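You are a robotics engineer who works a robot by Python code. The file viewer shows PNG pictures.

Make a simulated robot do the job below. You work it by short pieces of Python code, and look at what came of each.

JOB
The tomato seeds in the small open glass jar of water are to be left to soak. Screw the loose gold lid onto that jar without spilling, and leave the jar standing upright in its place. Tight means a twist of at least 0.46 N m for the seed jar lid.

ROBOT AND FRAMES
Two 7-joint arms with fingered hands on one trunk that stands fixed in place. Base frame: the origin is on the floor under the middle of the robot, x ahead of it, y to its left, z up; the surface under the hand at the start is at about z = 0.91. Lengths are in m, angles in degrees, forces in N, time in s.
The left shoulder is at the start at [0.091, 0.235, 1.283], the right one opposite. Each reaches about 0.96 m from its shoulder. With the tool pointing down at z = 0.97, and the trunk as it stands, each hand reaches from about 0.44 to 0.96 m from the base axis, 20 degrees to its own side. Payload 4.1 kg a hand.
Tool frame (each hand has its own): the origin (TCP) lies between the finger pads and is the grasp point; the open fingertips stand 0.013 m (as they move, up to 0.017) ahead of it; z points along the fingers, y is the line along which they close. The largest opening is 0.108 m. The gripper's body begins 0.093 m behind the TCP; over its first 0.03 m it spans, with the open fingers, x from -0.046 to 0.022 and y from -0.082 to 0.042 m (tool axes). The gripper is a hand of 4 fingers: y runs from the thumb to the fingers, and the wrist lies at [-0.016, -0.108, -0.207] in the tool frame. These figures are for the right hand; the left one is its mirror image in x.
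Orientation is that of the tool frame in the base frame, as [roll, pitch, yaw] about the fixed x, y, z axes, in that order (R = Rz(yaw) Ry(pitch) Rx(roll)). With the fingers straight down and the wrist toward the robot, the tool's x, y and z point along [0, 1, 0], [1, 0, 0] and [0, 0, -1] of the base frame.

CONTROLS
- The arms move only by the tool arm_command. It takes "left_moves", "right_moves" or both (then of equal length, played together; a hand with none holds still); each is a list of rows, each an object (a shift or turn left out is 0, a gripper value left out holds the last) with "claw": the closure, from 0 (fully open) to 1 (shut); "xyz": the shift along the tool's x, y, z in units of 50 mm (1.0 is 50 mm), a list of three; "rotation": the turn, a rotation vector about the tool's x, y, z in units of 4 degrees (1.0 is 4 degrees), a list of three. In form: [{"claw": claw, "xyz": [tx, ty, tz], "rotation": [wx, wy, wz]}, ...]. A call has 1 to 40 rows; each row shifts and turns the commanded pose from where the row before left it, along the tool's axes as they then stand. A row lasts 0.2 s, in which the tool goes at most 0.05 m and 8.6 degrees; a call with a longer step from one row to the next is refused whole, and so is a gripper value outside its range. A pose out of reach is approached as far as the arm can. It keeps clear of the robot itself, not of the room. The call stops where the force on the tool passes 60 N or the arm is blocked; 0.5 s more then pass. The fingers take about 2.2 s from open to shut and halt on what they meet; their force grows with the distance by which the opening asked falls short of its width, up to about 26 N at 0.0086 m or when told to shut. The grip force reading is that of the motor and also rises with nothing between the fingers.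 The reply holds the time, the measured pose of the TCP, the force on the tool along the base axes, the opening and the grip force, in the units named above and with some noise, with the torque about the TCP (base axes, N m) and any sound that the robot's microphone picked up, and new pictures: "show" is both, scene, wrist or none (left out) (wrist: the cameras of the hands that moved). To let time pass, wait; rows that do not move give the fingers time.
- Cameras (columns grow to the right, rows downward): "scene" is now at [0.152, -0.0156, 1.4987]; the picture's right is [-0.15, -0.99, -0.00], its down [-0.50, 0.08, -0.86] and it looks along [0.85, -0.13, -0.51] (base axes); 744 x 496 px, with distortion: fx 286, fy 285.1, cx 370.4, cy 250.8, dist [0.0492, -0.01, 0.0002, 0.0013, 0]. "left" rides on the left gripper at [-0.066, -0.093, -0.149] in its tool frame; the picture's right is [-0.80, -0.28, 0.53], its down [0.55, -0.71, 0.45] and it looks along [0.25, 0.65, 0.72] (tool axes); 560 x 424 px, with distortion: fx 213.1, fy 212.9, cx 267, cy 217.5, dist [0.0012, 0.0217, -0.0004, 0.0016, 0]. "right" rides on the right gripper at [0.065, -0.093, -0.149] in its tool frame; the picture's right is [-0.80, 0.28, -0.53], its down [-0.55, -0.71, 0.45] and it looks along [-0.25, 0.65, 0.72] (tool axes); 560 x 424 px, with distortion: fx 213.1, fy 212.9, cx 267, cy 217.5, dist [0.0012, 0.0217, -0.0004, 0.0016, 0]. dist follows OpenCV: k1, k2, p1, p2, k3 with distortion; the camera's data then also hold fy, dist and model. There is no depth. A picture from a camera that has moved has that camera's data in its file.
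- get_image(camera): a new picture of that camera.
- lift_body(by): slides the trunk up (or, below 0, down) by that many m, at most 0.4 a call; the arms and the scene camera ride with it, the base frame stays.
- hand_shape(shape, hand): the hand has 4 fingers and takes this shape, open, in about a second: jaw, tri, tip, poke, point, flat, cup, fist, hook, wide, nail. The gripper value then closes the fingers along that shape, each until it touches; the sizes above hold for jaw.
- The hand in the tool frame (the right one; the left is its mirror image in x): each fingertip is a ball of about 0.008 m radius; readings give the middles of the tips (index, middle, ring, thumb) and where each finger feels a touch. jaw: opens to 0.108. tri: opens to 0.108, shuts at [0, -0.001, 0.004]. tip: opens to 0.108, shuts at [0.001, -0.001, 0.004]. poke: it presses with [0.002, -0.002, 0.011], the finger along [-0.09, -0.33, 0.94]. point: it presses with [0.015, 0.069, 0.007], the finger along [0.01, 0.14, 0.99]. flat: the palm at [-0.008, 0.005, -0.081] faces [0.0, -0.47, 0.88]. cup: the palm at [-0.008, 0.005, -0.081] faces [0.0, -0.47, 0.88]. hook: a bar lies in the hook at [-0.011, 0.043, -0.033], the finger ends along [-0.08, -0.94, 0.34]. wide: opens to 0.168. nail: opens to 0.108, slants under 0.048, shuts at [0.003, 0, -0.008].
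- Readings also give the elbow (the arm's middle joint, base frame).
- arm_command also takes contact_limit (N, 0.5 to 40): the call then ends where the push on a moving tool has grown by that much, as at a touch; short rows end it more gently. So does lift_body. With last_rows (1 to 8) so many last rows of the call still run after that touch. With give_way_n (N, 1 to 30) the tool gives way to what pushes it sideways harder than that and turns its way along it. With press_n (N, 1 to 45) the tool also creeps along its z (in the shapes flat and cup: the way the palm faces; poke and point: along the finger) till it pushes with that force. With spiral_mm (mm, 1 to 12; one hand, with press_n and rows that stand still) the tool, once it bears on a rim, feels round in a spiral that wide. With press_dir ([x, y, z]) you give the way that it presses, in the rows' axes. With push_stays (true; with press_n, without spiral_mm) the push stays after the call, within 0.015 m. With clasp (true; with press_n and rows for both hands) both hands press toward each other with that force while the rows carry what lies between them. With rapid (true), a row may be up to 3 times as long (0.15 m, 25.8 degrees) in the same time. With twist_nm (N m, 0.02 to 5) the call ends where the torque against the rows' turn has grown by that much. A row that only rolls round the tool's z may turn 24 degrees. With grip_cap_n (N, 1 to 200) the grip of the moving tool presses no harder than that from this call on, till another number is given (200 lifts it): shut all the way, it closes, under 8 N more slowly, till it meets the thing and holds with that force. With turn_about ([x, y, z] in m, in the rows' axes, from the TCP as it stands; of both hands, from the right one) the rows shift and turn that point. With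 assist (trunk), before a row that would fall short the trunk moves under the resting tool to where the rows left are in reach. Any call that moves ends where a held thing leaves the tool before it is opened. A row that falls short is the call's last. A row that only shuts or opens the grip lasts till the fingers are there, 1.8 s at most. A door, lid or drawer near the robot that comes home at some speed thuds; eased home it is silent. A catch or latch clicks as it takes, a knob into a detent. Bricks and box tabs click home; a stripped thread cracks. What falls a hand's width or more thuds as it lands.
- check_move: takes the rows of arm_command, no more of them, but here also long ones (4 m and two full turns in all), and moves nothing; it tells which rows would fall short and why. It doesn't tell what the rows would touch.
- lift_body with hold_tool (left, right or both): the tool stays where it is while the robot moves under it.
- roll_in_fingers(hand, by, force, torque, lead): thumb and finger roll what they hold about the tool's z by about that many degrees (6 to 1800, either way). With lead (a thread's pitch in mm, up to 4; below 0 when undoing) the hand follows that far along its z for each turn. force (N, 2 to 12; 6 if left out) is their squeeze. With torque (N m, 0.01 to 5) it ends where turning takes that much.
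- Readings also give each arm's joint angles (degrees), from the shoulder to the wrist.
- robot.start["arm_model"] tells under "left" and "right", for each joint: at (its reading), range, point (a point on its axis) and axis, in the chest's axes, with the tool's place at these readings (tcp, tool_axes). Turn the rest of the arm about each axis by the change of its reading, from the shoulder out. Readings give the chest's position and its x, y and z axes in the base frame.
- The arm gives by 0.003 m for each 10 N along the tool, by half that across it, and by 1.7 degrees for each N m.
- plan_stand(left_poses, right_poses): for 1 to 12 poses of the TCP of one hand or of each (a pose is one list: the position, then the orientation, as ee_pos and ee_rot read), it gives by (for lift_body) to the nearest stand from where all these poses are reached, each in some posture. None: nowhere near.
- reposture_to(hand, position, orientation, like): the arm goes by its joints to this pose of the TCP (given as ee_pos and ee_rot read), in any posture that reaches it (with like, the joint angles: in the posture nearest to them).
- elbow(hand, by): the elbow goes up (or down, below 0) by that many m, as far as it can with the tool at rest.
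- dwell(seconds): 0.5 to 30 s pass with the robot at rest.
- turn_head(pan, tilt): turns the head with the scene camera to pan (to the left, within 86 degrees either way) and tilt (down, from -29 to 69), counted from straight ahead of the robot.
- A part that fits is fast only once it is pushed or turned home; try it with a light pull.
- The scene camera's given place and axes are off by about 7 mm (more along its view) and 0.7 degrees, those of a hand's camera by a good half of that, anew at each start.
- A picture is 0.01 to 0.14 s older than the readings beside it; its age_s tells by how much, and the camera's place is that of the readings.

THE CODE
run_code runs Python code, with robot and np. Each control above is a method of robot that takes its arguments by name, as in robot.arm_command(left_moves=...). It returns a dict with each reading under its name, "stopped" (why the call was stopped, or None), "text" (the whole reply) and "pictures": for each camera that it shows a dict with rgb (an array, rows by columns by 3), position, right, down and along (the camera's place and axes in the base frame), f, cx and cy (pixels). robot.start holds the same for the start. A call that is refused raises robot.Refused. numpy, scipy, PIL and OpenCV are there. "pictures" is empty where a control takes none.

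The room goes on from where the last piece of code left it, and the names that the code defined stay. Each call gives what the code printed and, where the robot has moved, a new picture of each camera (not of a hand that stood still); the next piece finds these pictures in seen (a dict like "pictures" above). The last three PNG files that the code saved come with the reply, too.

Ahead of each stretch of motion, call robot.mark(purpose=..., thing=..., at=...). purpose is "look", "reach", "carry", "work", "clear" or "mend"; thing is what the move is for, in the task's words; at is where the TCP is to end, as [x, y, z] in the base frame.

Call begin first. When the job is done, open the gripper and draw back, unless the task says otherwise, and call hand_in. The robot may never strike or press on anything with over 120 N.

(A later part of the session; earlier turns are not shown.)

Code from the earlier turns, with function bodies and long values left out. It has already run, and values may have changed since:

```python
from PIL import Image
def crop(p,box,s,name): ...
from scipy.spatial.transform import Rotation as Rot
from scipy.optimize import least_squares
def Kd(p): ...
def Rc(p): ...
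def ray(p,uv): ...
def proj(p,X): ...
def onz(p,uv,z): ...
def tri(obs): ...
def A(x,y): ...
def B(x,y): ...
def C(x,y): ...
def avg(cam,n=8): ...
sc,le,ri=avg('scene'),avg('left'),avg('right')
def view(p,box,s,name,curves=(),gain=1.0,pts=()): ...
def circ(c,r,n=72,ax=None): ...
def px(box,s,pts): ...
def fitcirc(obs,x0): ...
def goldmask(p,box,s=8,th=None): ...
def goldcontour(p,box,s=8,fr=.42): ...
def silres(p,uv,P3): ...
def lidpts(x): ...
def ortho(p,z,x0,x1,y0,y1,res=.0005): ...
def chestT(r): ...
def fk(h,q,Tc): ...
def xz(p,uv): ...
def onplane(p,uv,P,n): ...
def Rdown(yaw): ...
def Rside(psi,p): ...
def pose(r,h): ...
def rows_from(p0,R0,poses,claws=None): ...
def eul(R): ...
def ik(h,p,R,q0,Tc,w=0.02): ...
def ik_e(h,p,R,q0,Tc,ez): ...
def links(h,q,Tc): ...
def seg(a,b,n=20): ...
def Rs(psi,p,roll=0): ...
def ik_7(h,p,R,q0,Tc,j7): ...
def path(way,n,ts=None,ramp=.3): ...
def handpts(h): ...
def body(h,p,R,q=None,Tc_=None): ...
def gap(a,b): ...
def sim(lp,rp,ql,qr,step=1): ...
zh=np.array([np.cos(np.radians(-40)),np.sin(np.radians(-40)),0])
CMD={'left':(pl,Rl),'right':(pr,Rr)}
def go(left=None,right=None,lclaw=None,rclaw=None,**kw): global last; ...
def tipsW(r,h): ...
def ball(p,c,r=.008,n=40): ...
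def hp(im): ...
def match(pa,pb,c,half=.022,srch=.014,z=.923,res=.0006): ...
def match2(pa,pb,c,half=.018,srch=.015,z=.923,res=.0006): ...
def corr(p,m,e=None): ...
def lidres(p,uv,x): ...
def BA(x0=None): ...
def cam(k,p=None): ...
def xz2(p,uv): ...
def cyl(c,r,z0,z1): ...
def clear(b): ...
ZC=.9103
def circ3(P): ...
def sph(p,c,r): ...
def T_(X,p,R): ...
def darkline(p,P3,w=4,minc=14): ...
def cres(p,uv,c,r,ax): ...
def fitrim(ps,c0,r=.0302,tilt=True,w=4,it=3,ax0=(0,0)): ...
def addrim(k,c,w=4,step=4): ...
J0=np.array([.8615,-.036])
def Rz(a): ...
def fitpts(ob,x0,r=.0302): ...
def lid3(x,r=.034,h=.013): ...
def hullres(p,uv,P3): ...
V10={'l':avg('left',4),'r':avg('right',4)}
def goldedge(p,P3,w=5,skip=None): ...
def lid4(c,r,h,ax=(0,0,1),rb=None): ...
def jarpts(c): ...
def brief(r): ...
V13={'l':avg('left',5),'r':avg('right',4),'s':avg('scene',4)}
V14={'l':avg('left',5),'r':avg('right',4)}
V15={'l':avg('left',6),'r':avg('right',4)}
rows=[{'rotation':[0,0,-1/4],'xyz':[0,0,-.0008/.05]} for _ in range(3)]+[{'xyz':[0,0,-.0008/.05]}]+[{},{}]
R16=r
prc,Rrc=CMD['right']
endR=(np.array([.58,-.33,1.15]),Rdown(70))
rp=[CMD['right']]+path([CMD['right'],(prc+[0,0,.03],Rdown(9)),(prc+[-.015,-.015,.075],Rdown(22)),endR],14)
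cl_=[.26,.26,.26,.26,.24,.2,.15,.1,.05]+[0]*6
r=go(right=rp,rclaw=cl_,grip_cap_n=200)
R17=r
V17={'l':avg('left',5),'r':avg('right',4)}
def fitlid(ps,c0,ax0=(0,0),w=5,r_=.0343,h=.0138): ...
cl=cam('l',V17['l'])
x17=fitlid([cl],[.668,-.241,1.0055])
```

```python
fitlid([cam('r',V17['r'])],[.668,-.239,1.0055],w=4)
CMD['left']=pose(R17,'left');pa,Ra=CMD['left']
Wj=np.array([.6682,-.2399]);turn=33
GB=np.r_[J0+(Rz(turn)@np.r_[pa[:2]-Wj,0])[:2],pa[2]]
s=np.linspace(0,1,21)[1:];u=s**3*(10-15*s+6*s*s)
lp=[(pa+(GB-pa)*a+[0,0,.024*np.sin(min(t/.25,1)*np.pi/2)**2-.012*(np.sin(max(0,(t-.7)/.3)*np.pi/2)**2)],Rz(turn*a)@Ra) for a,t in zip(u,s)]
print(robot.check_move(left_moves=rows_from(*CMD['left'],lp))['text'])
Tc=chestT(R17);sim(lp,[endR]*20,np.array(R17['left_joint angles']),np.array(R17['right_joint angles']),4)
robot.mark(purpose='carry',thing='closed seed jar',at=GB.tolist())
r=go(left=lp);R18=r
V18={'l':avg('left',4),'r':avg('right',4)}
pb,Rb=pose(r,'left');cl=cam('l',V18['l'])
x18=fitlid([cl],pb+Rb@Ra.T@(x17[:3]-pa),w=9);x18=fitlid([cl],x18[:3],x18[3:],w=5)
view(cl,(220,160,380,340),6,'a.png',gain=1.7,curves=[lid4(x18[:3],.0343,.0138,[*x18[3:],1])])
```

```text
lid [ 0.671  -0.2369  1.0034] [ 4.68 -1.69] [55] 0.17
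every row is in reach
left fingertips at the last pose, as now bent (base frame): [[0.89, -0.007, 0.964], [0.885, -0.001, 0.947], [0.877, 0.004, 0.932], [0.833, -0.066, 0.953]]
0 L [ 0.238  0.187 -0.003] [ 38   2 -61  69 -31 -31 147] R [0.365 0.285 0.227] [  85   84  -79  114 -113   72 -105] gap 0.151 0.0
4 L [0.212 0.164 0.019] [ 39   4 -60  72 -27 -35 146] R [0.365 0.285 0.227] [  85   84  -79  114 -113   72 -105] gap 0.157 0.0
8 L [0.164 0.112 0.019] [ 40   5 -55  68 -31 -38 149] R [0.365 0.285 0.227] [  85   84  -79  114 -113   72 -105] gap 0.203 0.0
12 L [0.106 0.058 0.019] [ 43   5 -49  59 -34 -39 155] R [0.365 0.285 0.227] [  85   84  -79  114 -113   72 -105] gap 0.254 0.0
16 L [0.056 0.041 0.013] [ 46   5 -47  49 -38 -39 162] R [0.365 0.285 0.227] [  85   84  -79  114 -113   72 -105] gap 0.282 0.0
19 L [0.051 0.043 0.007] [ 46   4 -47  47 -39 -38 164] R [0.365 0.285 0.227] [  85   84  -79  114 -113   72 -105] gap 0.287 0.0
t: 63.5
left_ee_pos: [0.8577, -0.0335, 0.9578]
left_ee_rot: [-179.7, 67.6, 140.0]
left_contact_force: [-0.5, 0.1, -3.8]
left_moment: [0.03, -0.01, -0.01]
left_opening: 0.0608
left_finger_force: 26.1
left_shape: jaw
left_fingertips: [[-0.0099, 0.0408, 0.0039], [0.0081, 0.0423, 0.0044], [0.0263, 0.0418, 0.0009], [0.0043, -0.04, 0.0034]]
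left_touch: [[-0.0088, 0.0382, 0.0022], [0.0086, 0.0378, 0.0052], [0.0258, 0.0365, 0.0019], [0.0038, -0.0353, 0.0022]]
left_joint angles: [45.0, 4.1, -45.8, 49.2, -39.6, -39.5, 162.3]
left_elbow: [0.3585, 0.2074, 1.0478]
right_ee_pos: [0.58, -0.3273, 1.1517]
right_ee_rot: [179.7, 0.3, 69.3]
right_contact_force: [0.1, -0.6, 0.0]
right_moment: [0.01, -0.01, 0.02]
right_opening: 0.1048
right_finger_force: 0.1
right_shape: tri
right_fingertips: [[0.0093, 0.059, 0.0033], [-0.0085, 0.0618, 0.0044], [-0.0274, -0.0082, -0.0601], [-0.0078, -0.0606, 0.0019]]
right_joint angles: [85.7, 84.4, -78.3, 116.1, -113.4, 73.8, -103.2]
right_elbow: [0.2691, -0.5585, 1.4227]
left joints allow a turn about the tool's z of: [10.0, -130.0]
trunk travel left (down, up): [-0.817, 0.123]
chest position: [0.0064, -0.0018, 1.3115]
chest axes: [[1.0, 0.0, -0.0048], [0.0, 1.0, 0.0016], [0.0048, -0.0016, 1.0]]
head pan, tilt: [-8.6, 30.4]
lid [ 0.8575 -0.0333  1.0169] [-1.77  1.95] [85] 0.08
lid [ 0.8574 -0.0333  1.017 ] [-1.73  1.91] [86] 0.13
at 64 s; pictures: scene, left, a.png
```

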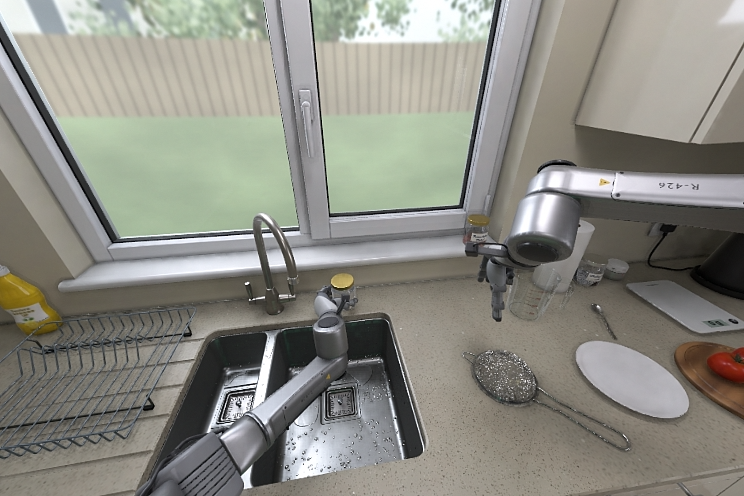

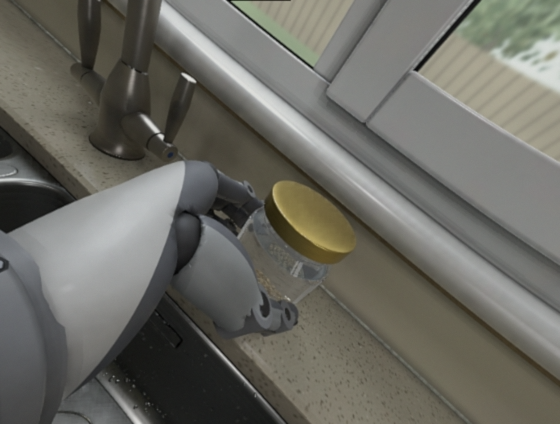

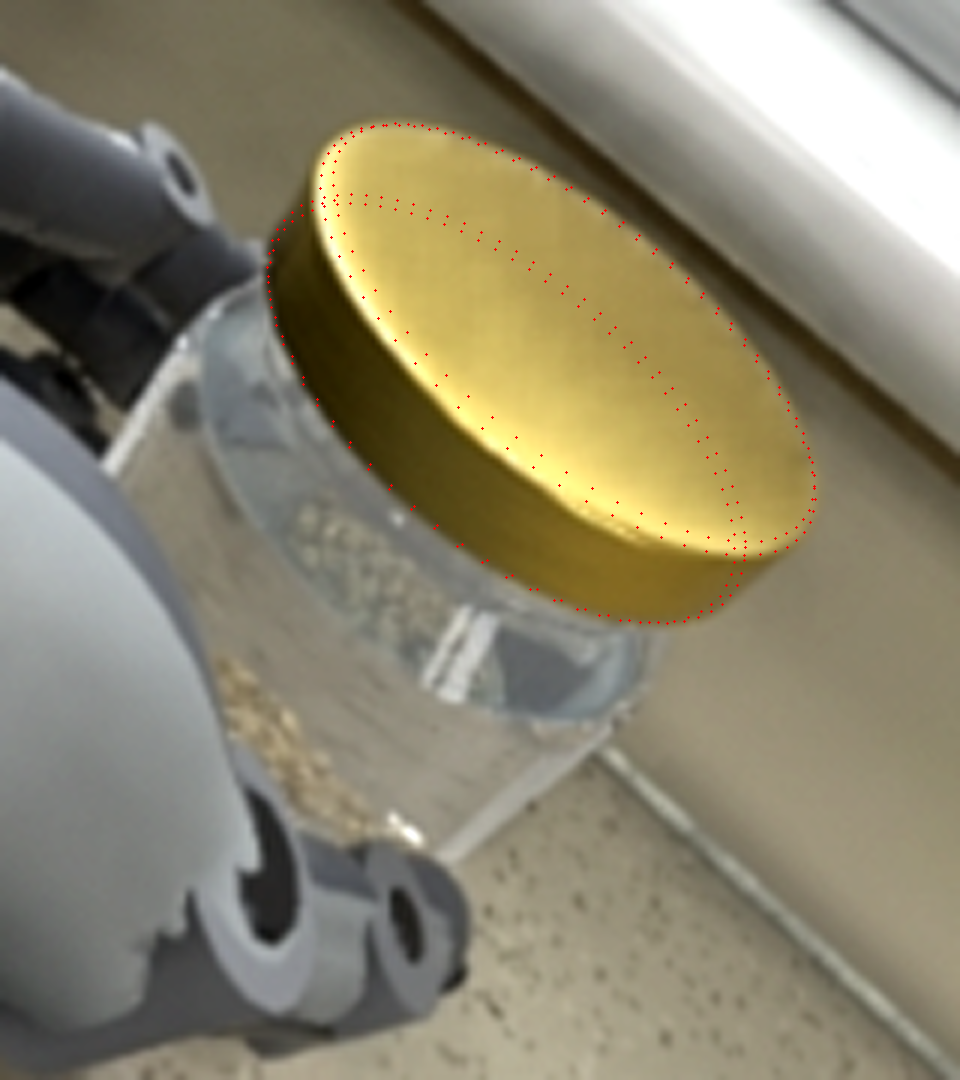

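```python
CMD['left']=pose(R18,'left');pb,Rb=CMD['left']
ax=np.r_[x18[3:]-(Rz(33)@np.r_[x17[3:],0])[:2],1];ax/=np.linalg.norm(ax)
rv=np.cross(ax,[0,0,1]);rv=rv/np.linalg.norm(rv)*np.arccos(ax[2])
Bc=x18[:3]-ax*.0955;print(np.degrees(ax[:2]),Bc)
lp=[]
for a,d in [(.25,.002),(.65,.005),(1,.0075),(1,.009),(1,.010),(1,.011),(1,.012),(1,.013),(1,.014),(1,.015),(1,.016)]:
    Q=Rot.from_rotvec(rv*a).as_matrix();lp.append((Bc+Q@(pb-Bc)-[0,0,d],Q@Rb))
robot.mark(purpose='carry',thing='closed seed jar',at=lp[5][0].tolist())
r=go(left=lp,contact_limit=3.8);R19=r
cl=cam('l',avg('left',4));p19,Rl19=pose(r,'left')
x19=fitlid([cl],p19+Rl19@Rb.T@(x18[:3]-pb),w=5)
```

```text
[-3.0252  2.2319] [ 0.8625 -0.037   0.9217]
t: 66.0
left_ee_pos: [0.8597, -0.0361, 0.946]
left_ee_rot: [-179.1, 63.9, 140.5]
left_contact_force: [0.5, 0.3, -0.9]
left_moment: [0.07, -0.02, -0.01]
left_opening: 0.0609
left_finger_force: 26.2
left_shape: jaw
left_fingertips: [[-0.0087, 0.0416, 0.0045], [0.0081, 0.0423, 0.0044], [0.0263, 0.0418, 0.0009], [0.0043, -0.04, 0.0034]]
left_touch: [[-0.0083, 0.0365, 0.002], [0.0088, 0.0389, 0.0055], [0.0253, 0.0369, 0.0017], [0.0038, -0.0352, 0.0027]]
left_joint angles: [45.9, 3.1, -45.6, 47.9, -35.1, -40.6, 156.8]
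left_elbow: [0.3636, 0.1957, 1.0523]
right_ee_pos: [0.5798, -0.3274, 1.1516]
right_ee_rot: [179.7, 0.3, 69.3]
right_contact_force: [-0.7, -0.8, 0.7]
right_moment: [0.02, -0.01, 0.0]
right_opening: 0.1048
right_finger_force: 0.1
right_shape: tri
right_fingertips: [[0.0093, 0.059, 0.0033], [-0.0085, 0.0618, 0.0044], [-0.0274, -0.0082, -0.0601], [-0.0078, -0.0606, 0.0019]]
right_joint angles: [85.7, 84.3, -78.3, 116.0, -113.4, 73.8, -103.2]
right_elbow: [0.2659, -0.5621, 1.4212]
left joints allow a turn about the tool's z of: [20.0, -110.0]
trunk travel left (down, up): [-0.817, 0.123]
chest position: [0.0049, -0.0034, 1.3101]
chest axes: [[1.0, 0.0, -0.0044], [0.0, 1.0, 0.0017], [0.0044, -0.0017, 1.0]]
head pan, tilt: [-8.6, 30.4]
stopped in row 10 (left hand): the force on the tool changed by as much as was asked; the commanded pose now lies on the row's line, as far along as the tool got
lid [ 0.861  -0.0367  1.0065] [ 1.41 -0.26] [86] 0.05
at 66 s; pictures: scene, left
```

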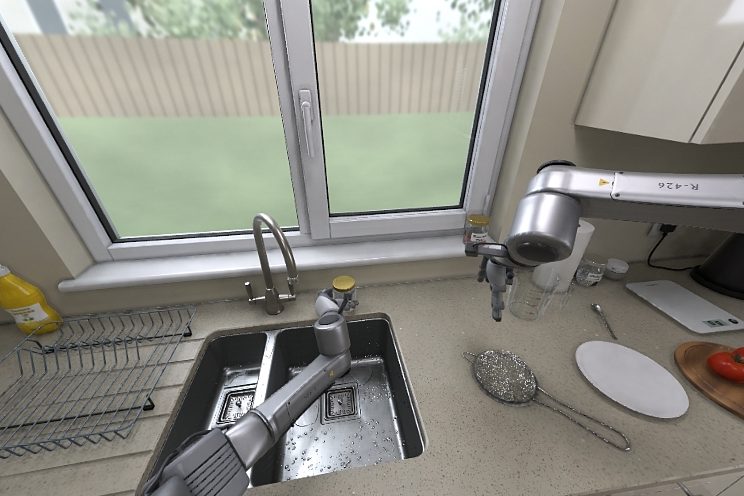

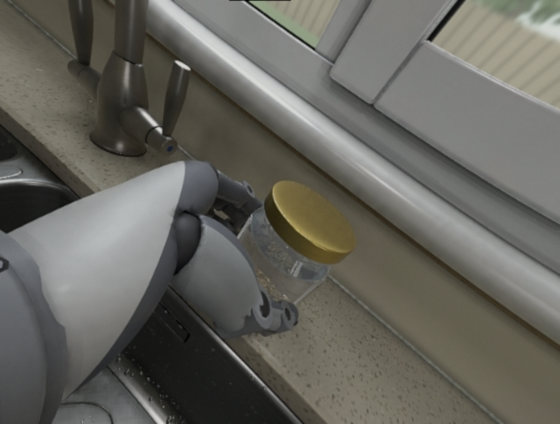

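```python
CMD['left']=pose(R19,'left');p19,Rl19=CMD['left']
endL=(np.array([.72,.0,1.025]),Rside(-38,34))
lp=[CMD['left']]+path([CMD['left'],(p19-zh*.035+[0,0,.012],Rl19),(p19-zh*.075+[-.008,-.004,.032],Rside(-39,28)),endL],11)
Tc=chestT(R19);sim(lp,[endR]*12,np.array(R19['left_joint angles']),np.array(R19['right_joint angles']),2)
jar=np.c_[np.tile([.861,-.0367],(8,1)),np.linspace(.93,.99,8),np.full(8,.037)]
g_=[round(gap(body('left',*q),jar),3) for q in lp];print(g_)
ck=robot.check_move(left_moves=rows_from(*CMD['left'],lp))['text'];print(ck)
if ck.startswith('every') and min(g_)>.004:
    robot.mark(purpose='clear',thing='closed seed jar',at=endL[0].tolist())
    r=go(left=lp,lclaw=[0]*12);R20=r
```

```text
0 L [ 0.054  0.049 -0.004] [ 47   3 -46  45 -35 -39 158] R [0.365 0.285 0.227] [  85   84  -79  115 -113   72 -105] gap 0.283 0.0
2 L [0.045 0.055 0.002] [ 44   5 -45  54 -33 -42 154] R [0.365 0.285 0.227] [  85   84  -79  115 -113   72 -105] gap 0.291 0.0
4 L [0.044 0.064 0.017] [ 39   9 -45  68 -29 -50 147] R [0.365 0.285 0.227] [  85   84  -79  115 -113   72 -105] gap 0.296 0.0
6 L [0.062 0.083 0.026] [ 36  11 -45  79 -27 -58 140] R [0.365 0.285 0.227] [  85   84  -79  115 -113   72 -105] gap 0.275 0.0
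8 L [0.048 0.11  0.02 ] [ 34  12 -46  88 -24 -67 135] R [0.365 0.285 0.227] [  85   84  -79  115 -113   72 -105] gap 0.245 0.0
10 L [0.038 0.134 0.018] [ 34  11 -46  94 -23 -75 131] R [0.365 0.285 0.227] [  85   84  -79  115 -113   72 -105] gap 0.219 0.0
11 L [0.037 0.138 0.018] [ 34  11 -46  95 -23 -76 130] R [0.365 0.285 0.227] [  85   84  -79  115 -113   72 -105] gap 0.215 0.0
[np.float64(0.015), np.float64(0.015), np.float64(0.016), np.float64(0.022), np.float64(0.031), np.float64(0.041), np.float64(0.049), np.float64(0.057), np.float64(0.066), np.float64(0.075), np.float64(0.082), np.float64(0.085)]
every row is in reach
left fingertips at the last pose, as now bent (base frame): [[0.751, 0.028, 1.031], [0.745, 0.035, 1.016], [0.734, 0.043, 1.003], [0.695, -0.031, 1.02]]
t: 70.0
left_ee_pos: [0.7198, 0.0007, 1.0249]
left_ee_rot: [179.9, 55.8, 142.0]
left_contact_force: [-0.4, -0.1, 0.6]
left_moment: [0.04, 0.04, 0.04]
left_opening: 0.105
left_finger_force: 0.0
left_shape: jaw
left_fingertips: [[-0.0076, 0.0602, 0.0047], [0.0101, 0.0618, 0.0046], [0.0281, 0.0619, 0.0014], [0.0073, -0.0618, 0.0021]]
left_joint angles: [34.5, 12.6, -48.2, 96.3, -22.0, -77.1, 132.5]
left_elbow: [0.3146, 0.2785, 1.0137]
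right_ee_pos: [0.5795, -0.3276, 1.1518]
right_ee_rot: [179.7, 0.2, 69.3]
right_contact_force: [0.2, 0.3, 0.2]
right_moment: [-0.06, 0.02, -0.03]
right_opening: 0.1048
right_finger_force: 0.0
right_shape: tri
right_fingertips: [[0.0093, 0.059, 0.0033], [-0.0085, 0.0618, 0.0044], [-0.0274, -0.0082, -0.0601], [-0.0078, -0.0606, 0.0019]]
right_joint angles: [85.6, 84.3, -78.3, 115.9, -113.5, 73.6, -103.2]
right_elbow: [0.2679, -0.5606, 1.4229]
left joints allow a turn about the tool's z of: [250.0, -80.0]
trunk travel left (down, up): [-0.817, 0.123]
chest position: [0.0047, -0.0032, 1.3103]
chest axes: [[1.0, 0.0, -0.0036], [0.0, 1.0, 0.0016], [0.0036, -0.0016, 1.0]]
head pan, tilt: [-8.6, 30.4]
at 70 s; pictures: scene, left
```

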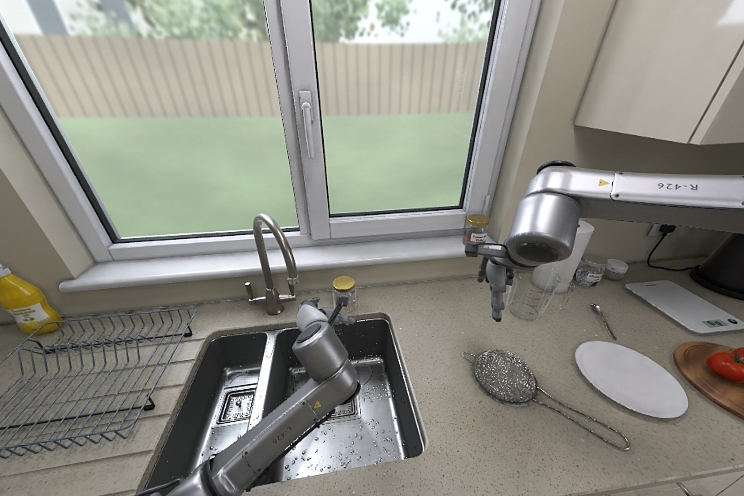

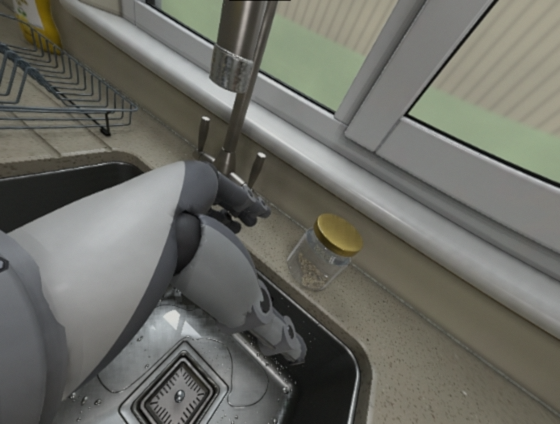

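```python
F={'l':avg('left',6),'r':avg('right',6),'s':avg('scene',6)}
cl,cr,cs=cam('l',F['l']),cam('r',F['r']),cam('s',F['s'])
xf=fitlid([cl],[.861,-.0367,1.006],w=4)
cv=[lid4(np.array([*J0,1.0058]),.0343,.0138),circ([*J0,ZC+.004],.037),circ([*J0,.979],.035)]
def around(p,X,h): u=proj(p,X).round().astype(int);return (max(0,u[0]-h),max(0,u[1]-h),max(0,u[0]-h)+2*h,max(0,u[1]-h)+2*h)
X=[*J0,.96]
Image.fromarray(np.vstack([np.hstack([view(cl,around(cl,X,50),6,None,gain=1.4,curves=c),view(cr,around(cr,X,50),6,None,gain=1.4,curves=c),view(cs,around(cs,X,30),10,None,gain=1.4,curves=c)]) for c in ((),cv)])).save('a.png')
Image.fromarray(np.hstack([ortho(p,ZC,.40,.96,-.55,.3,.001) for p in (cam('s',sc),cs)])).save('b.png')
```

```text
lid [ 0.8635 -0.0368  1.0047] [ 1.11 -0.2 ] [47] 0.18
at 70 s; pictures: a.png, b.png
```

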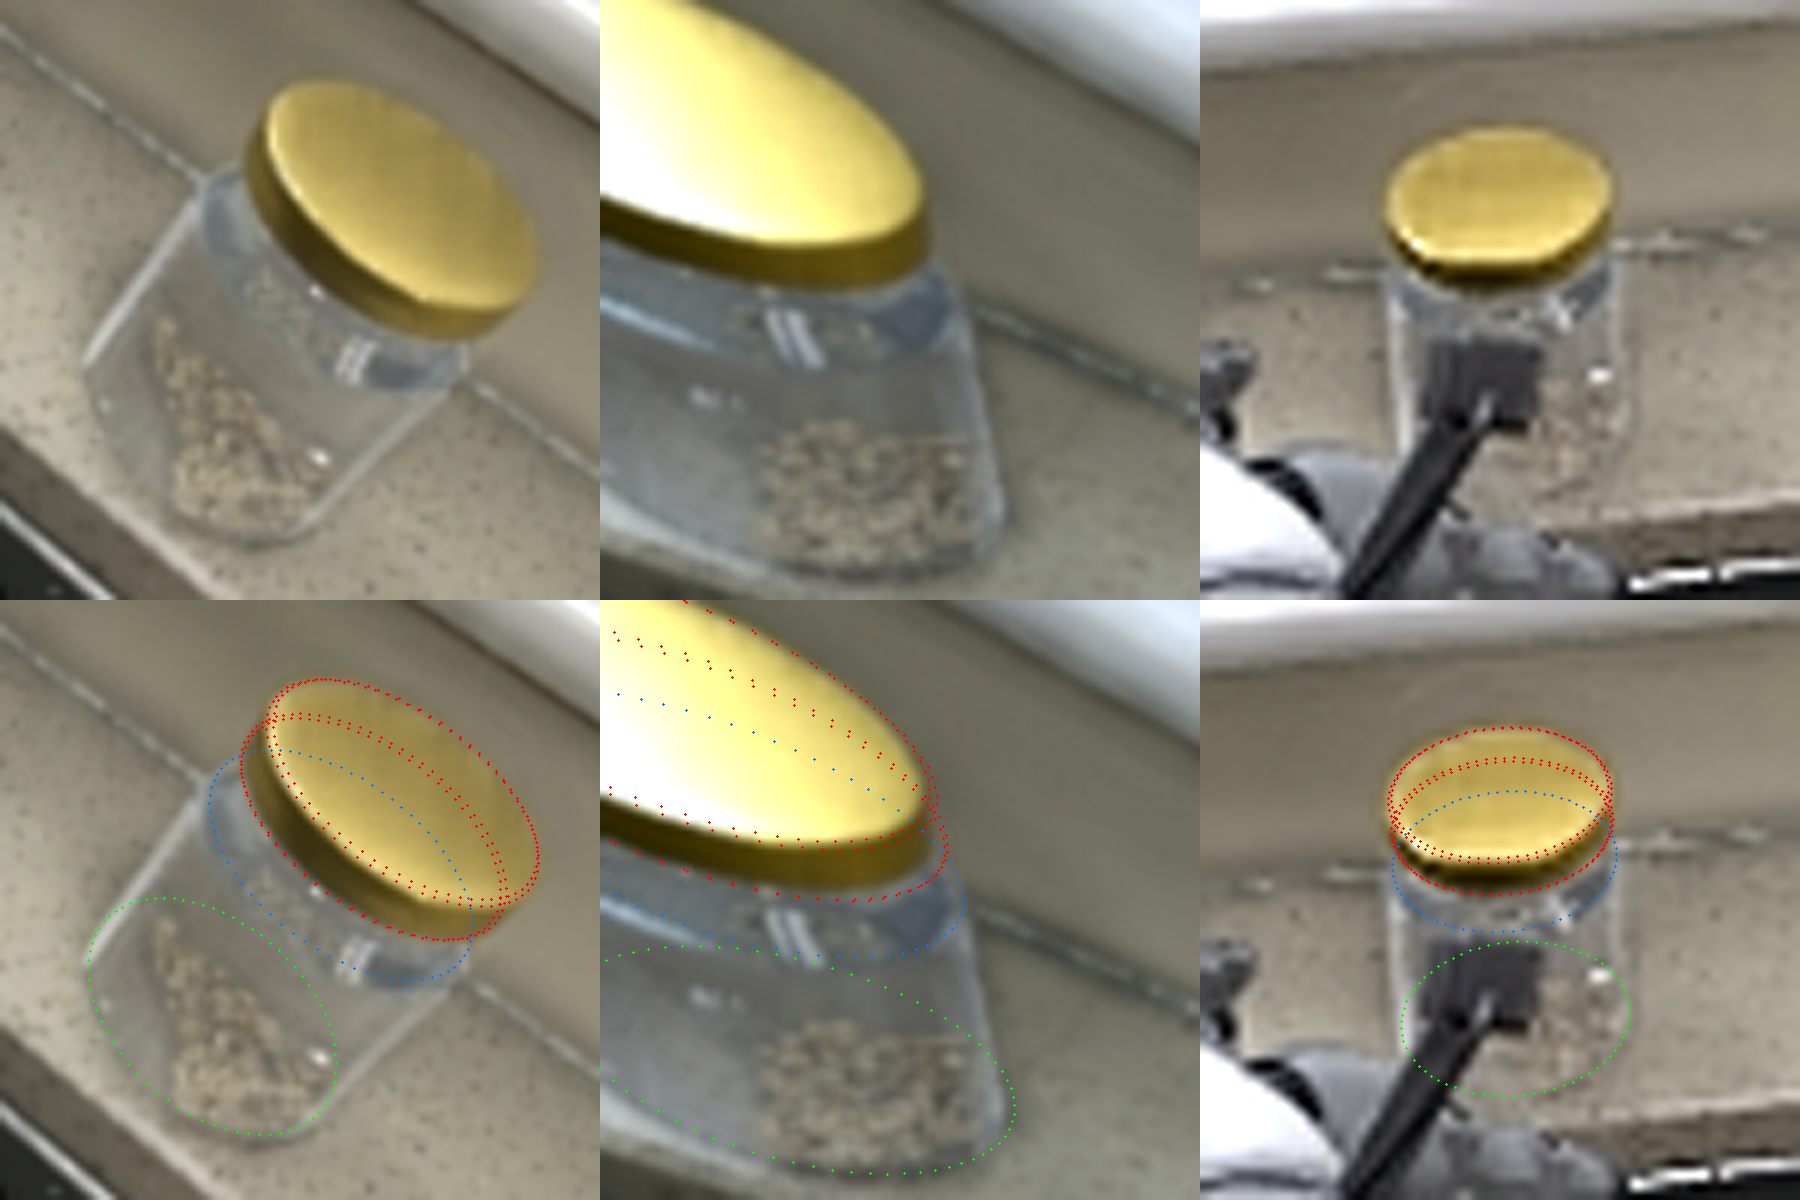

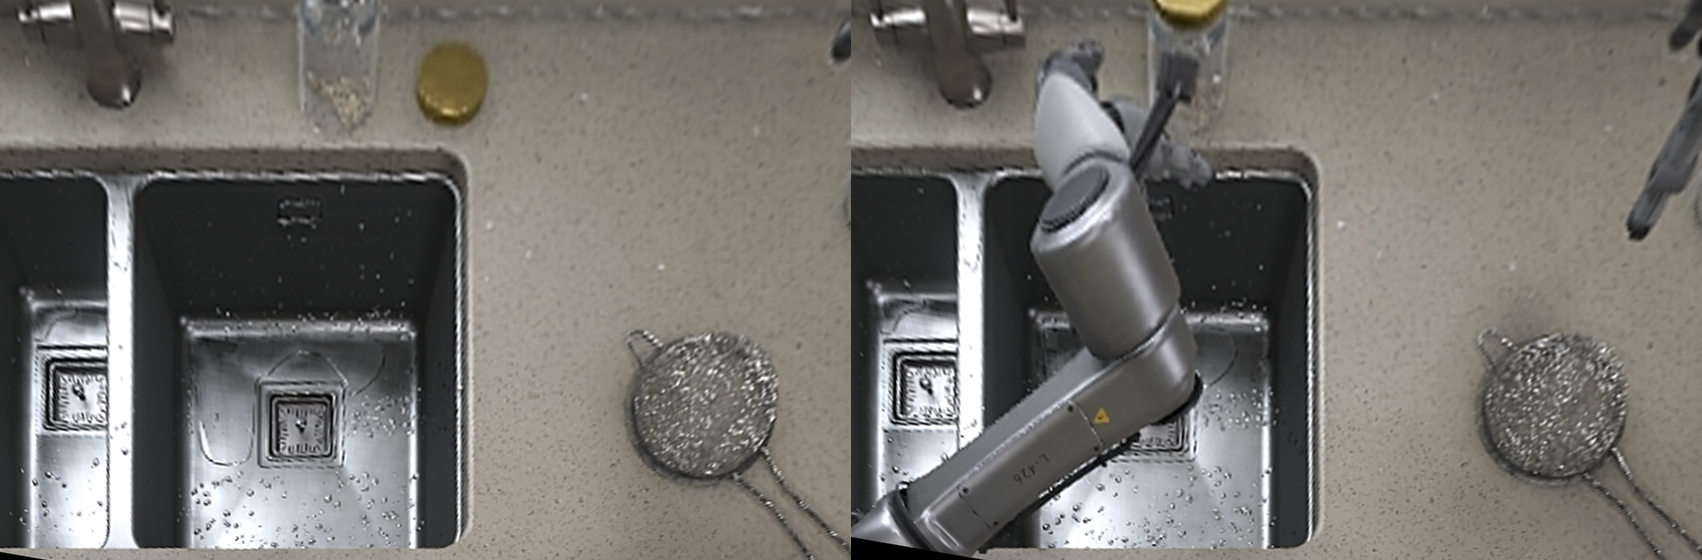

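Request:
hand_in()

```text
Handed in.
```

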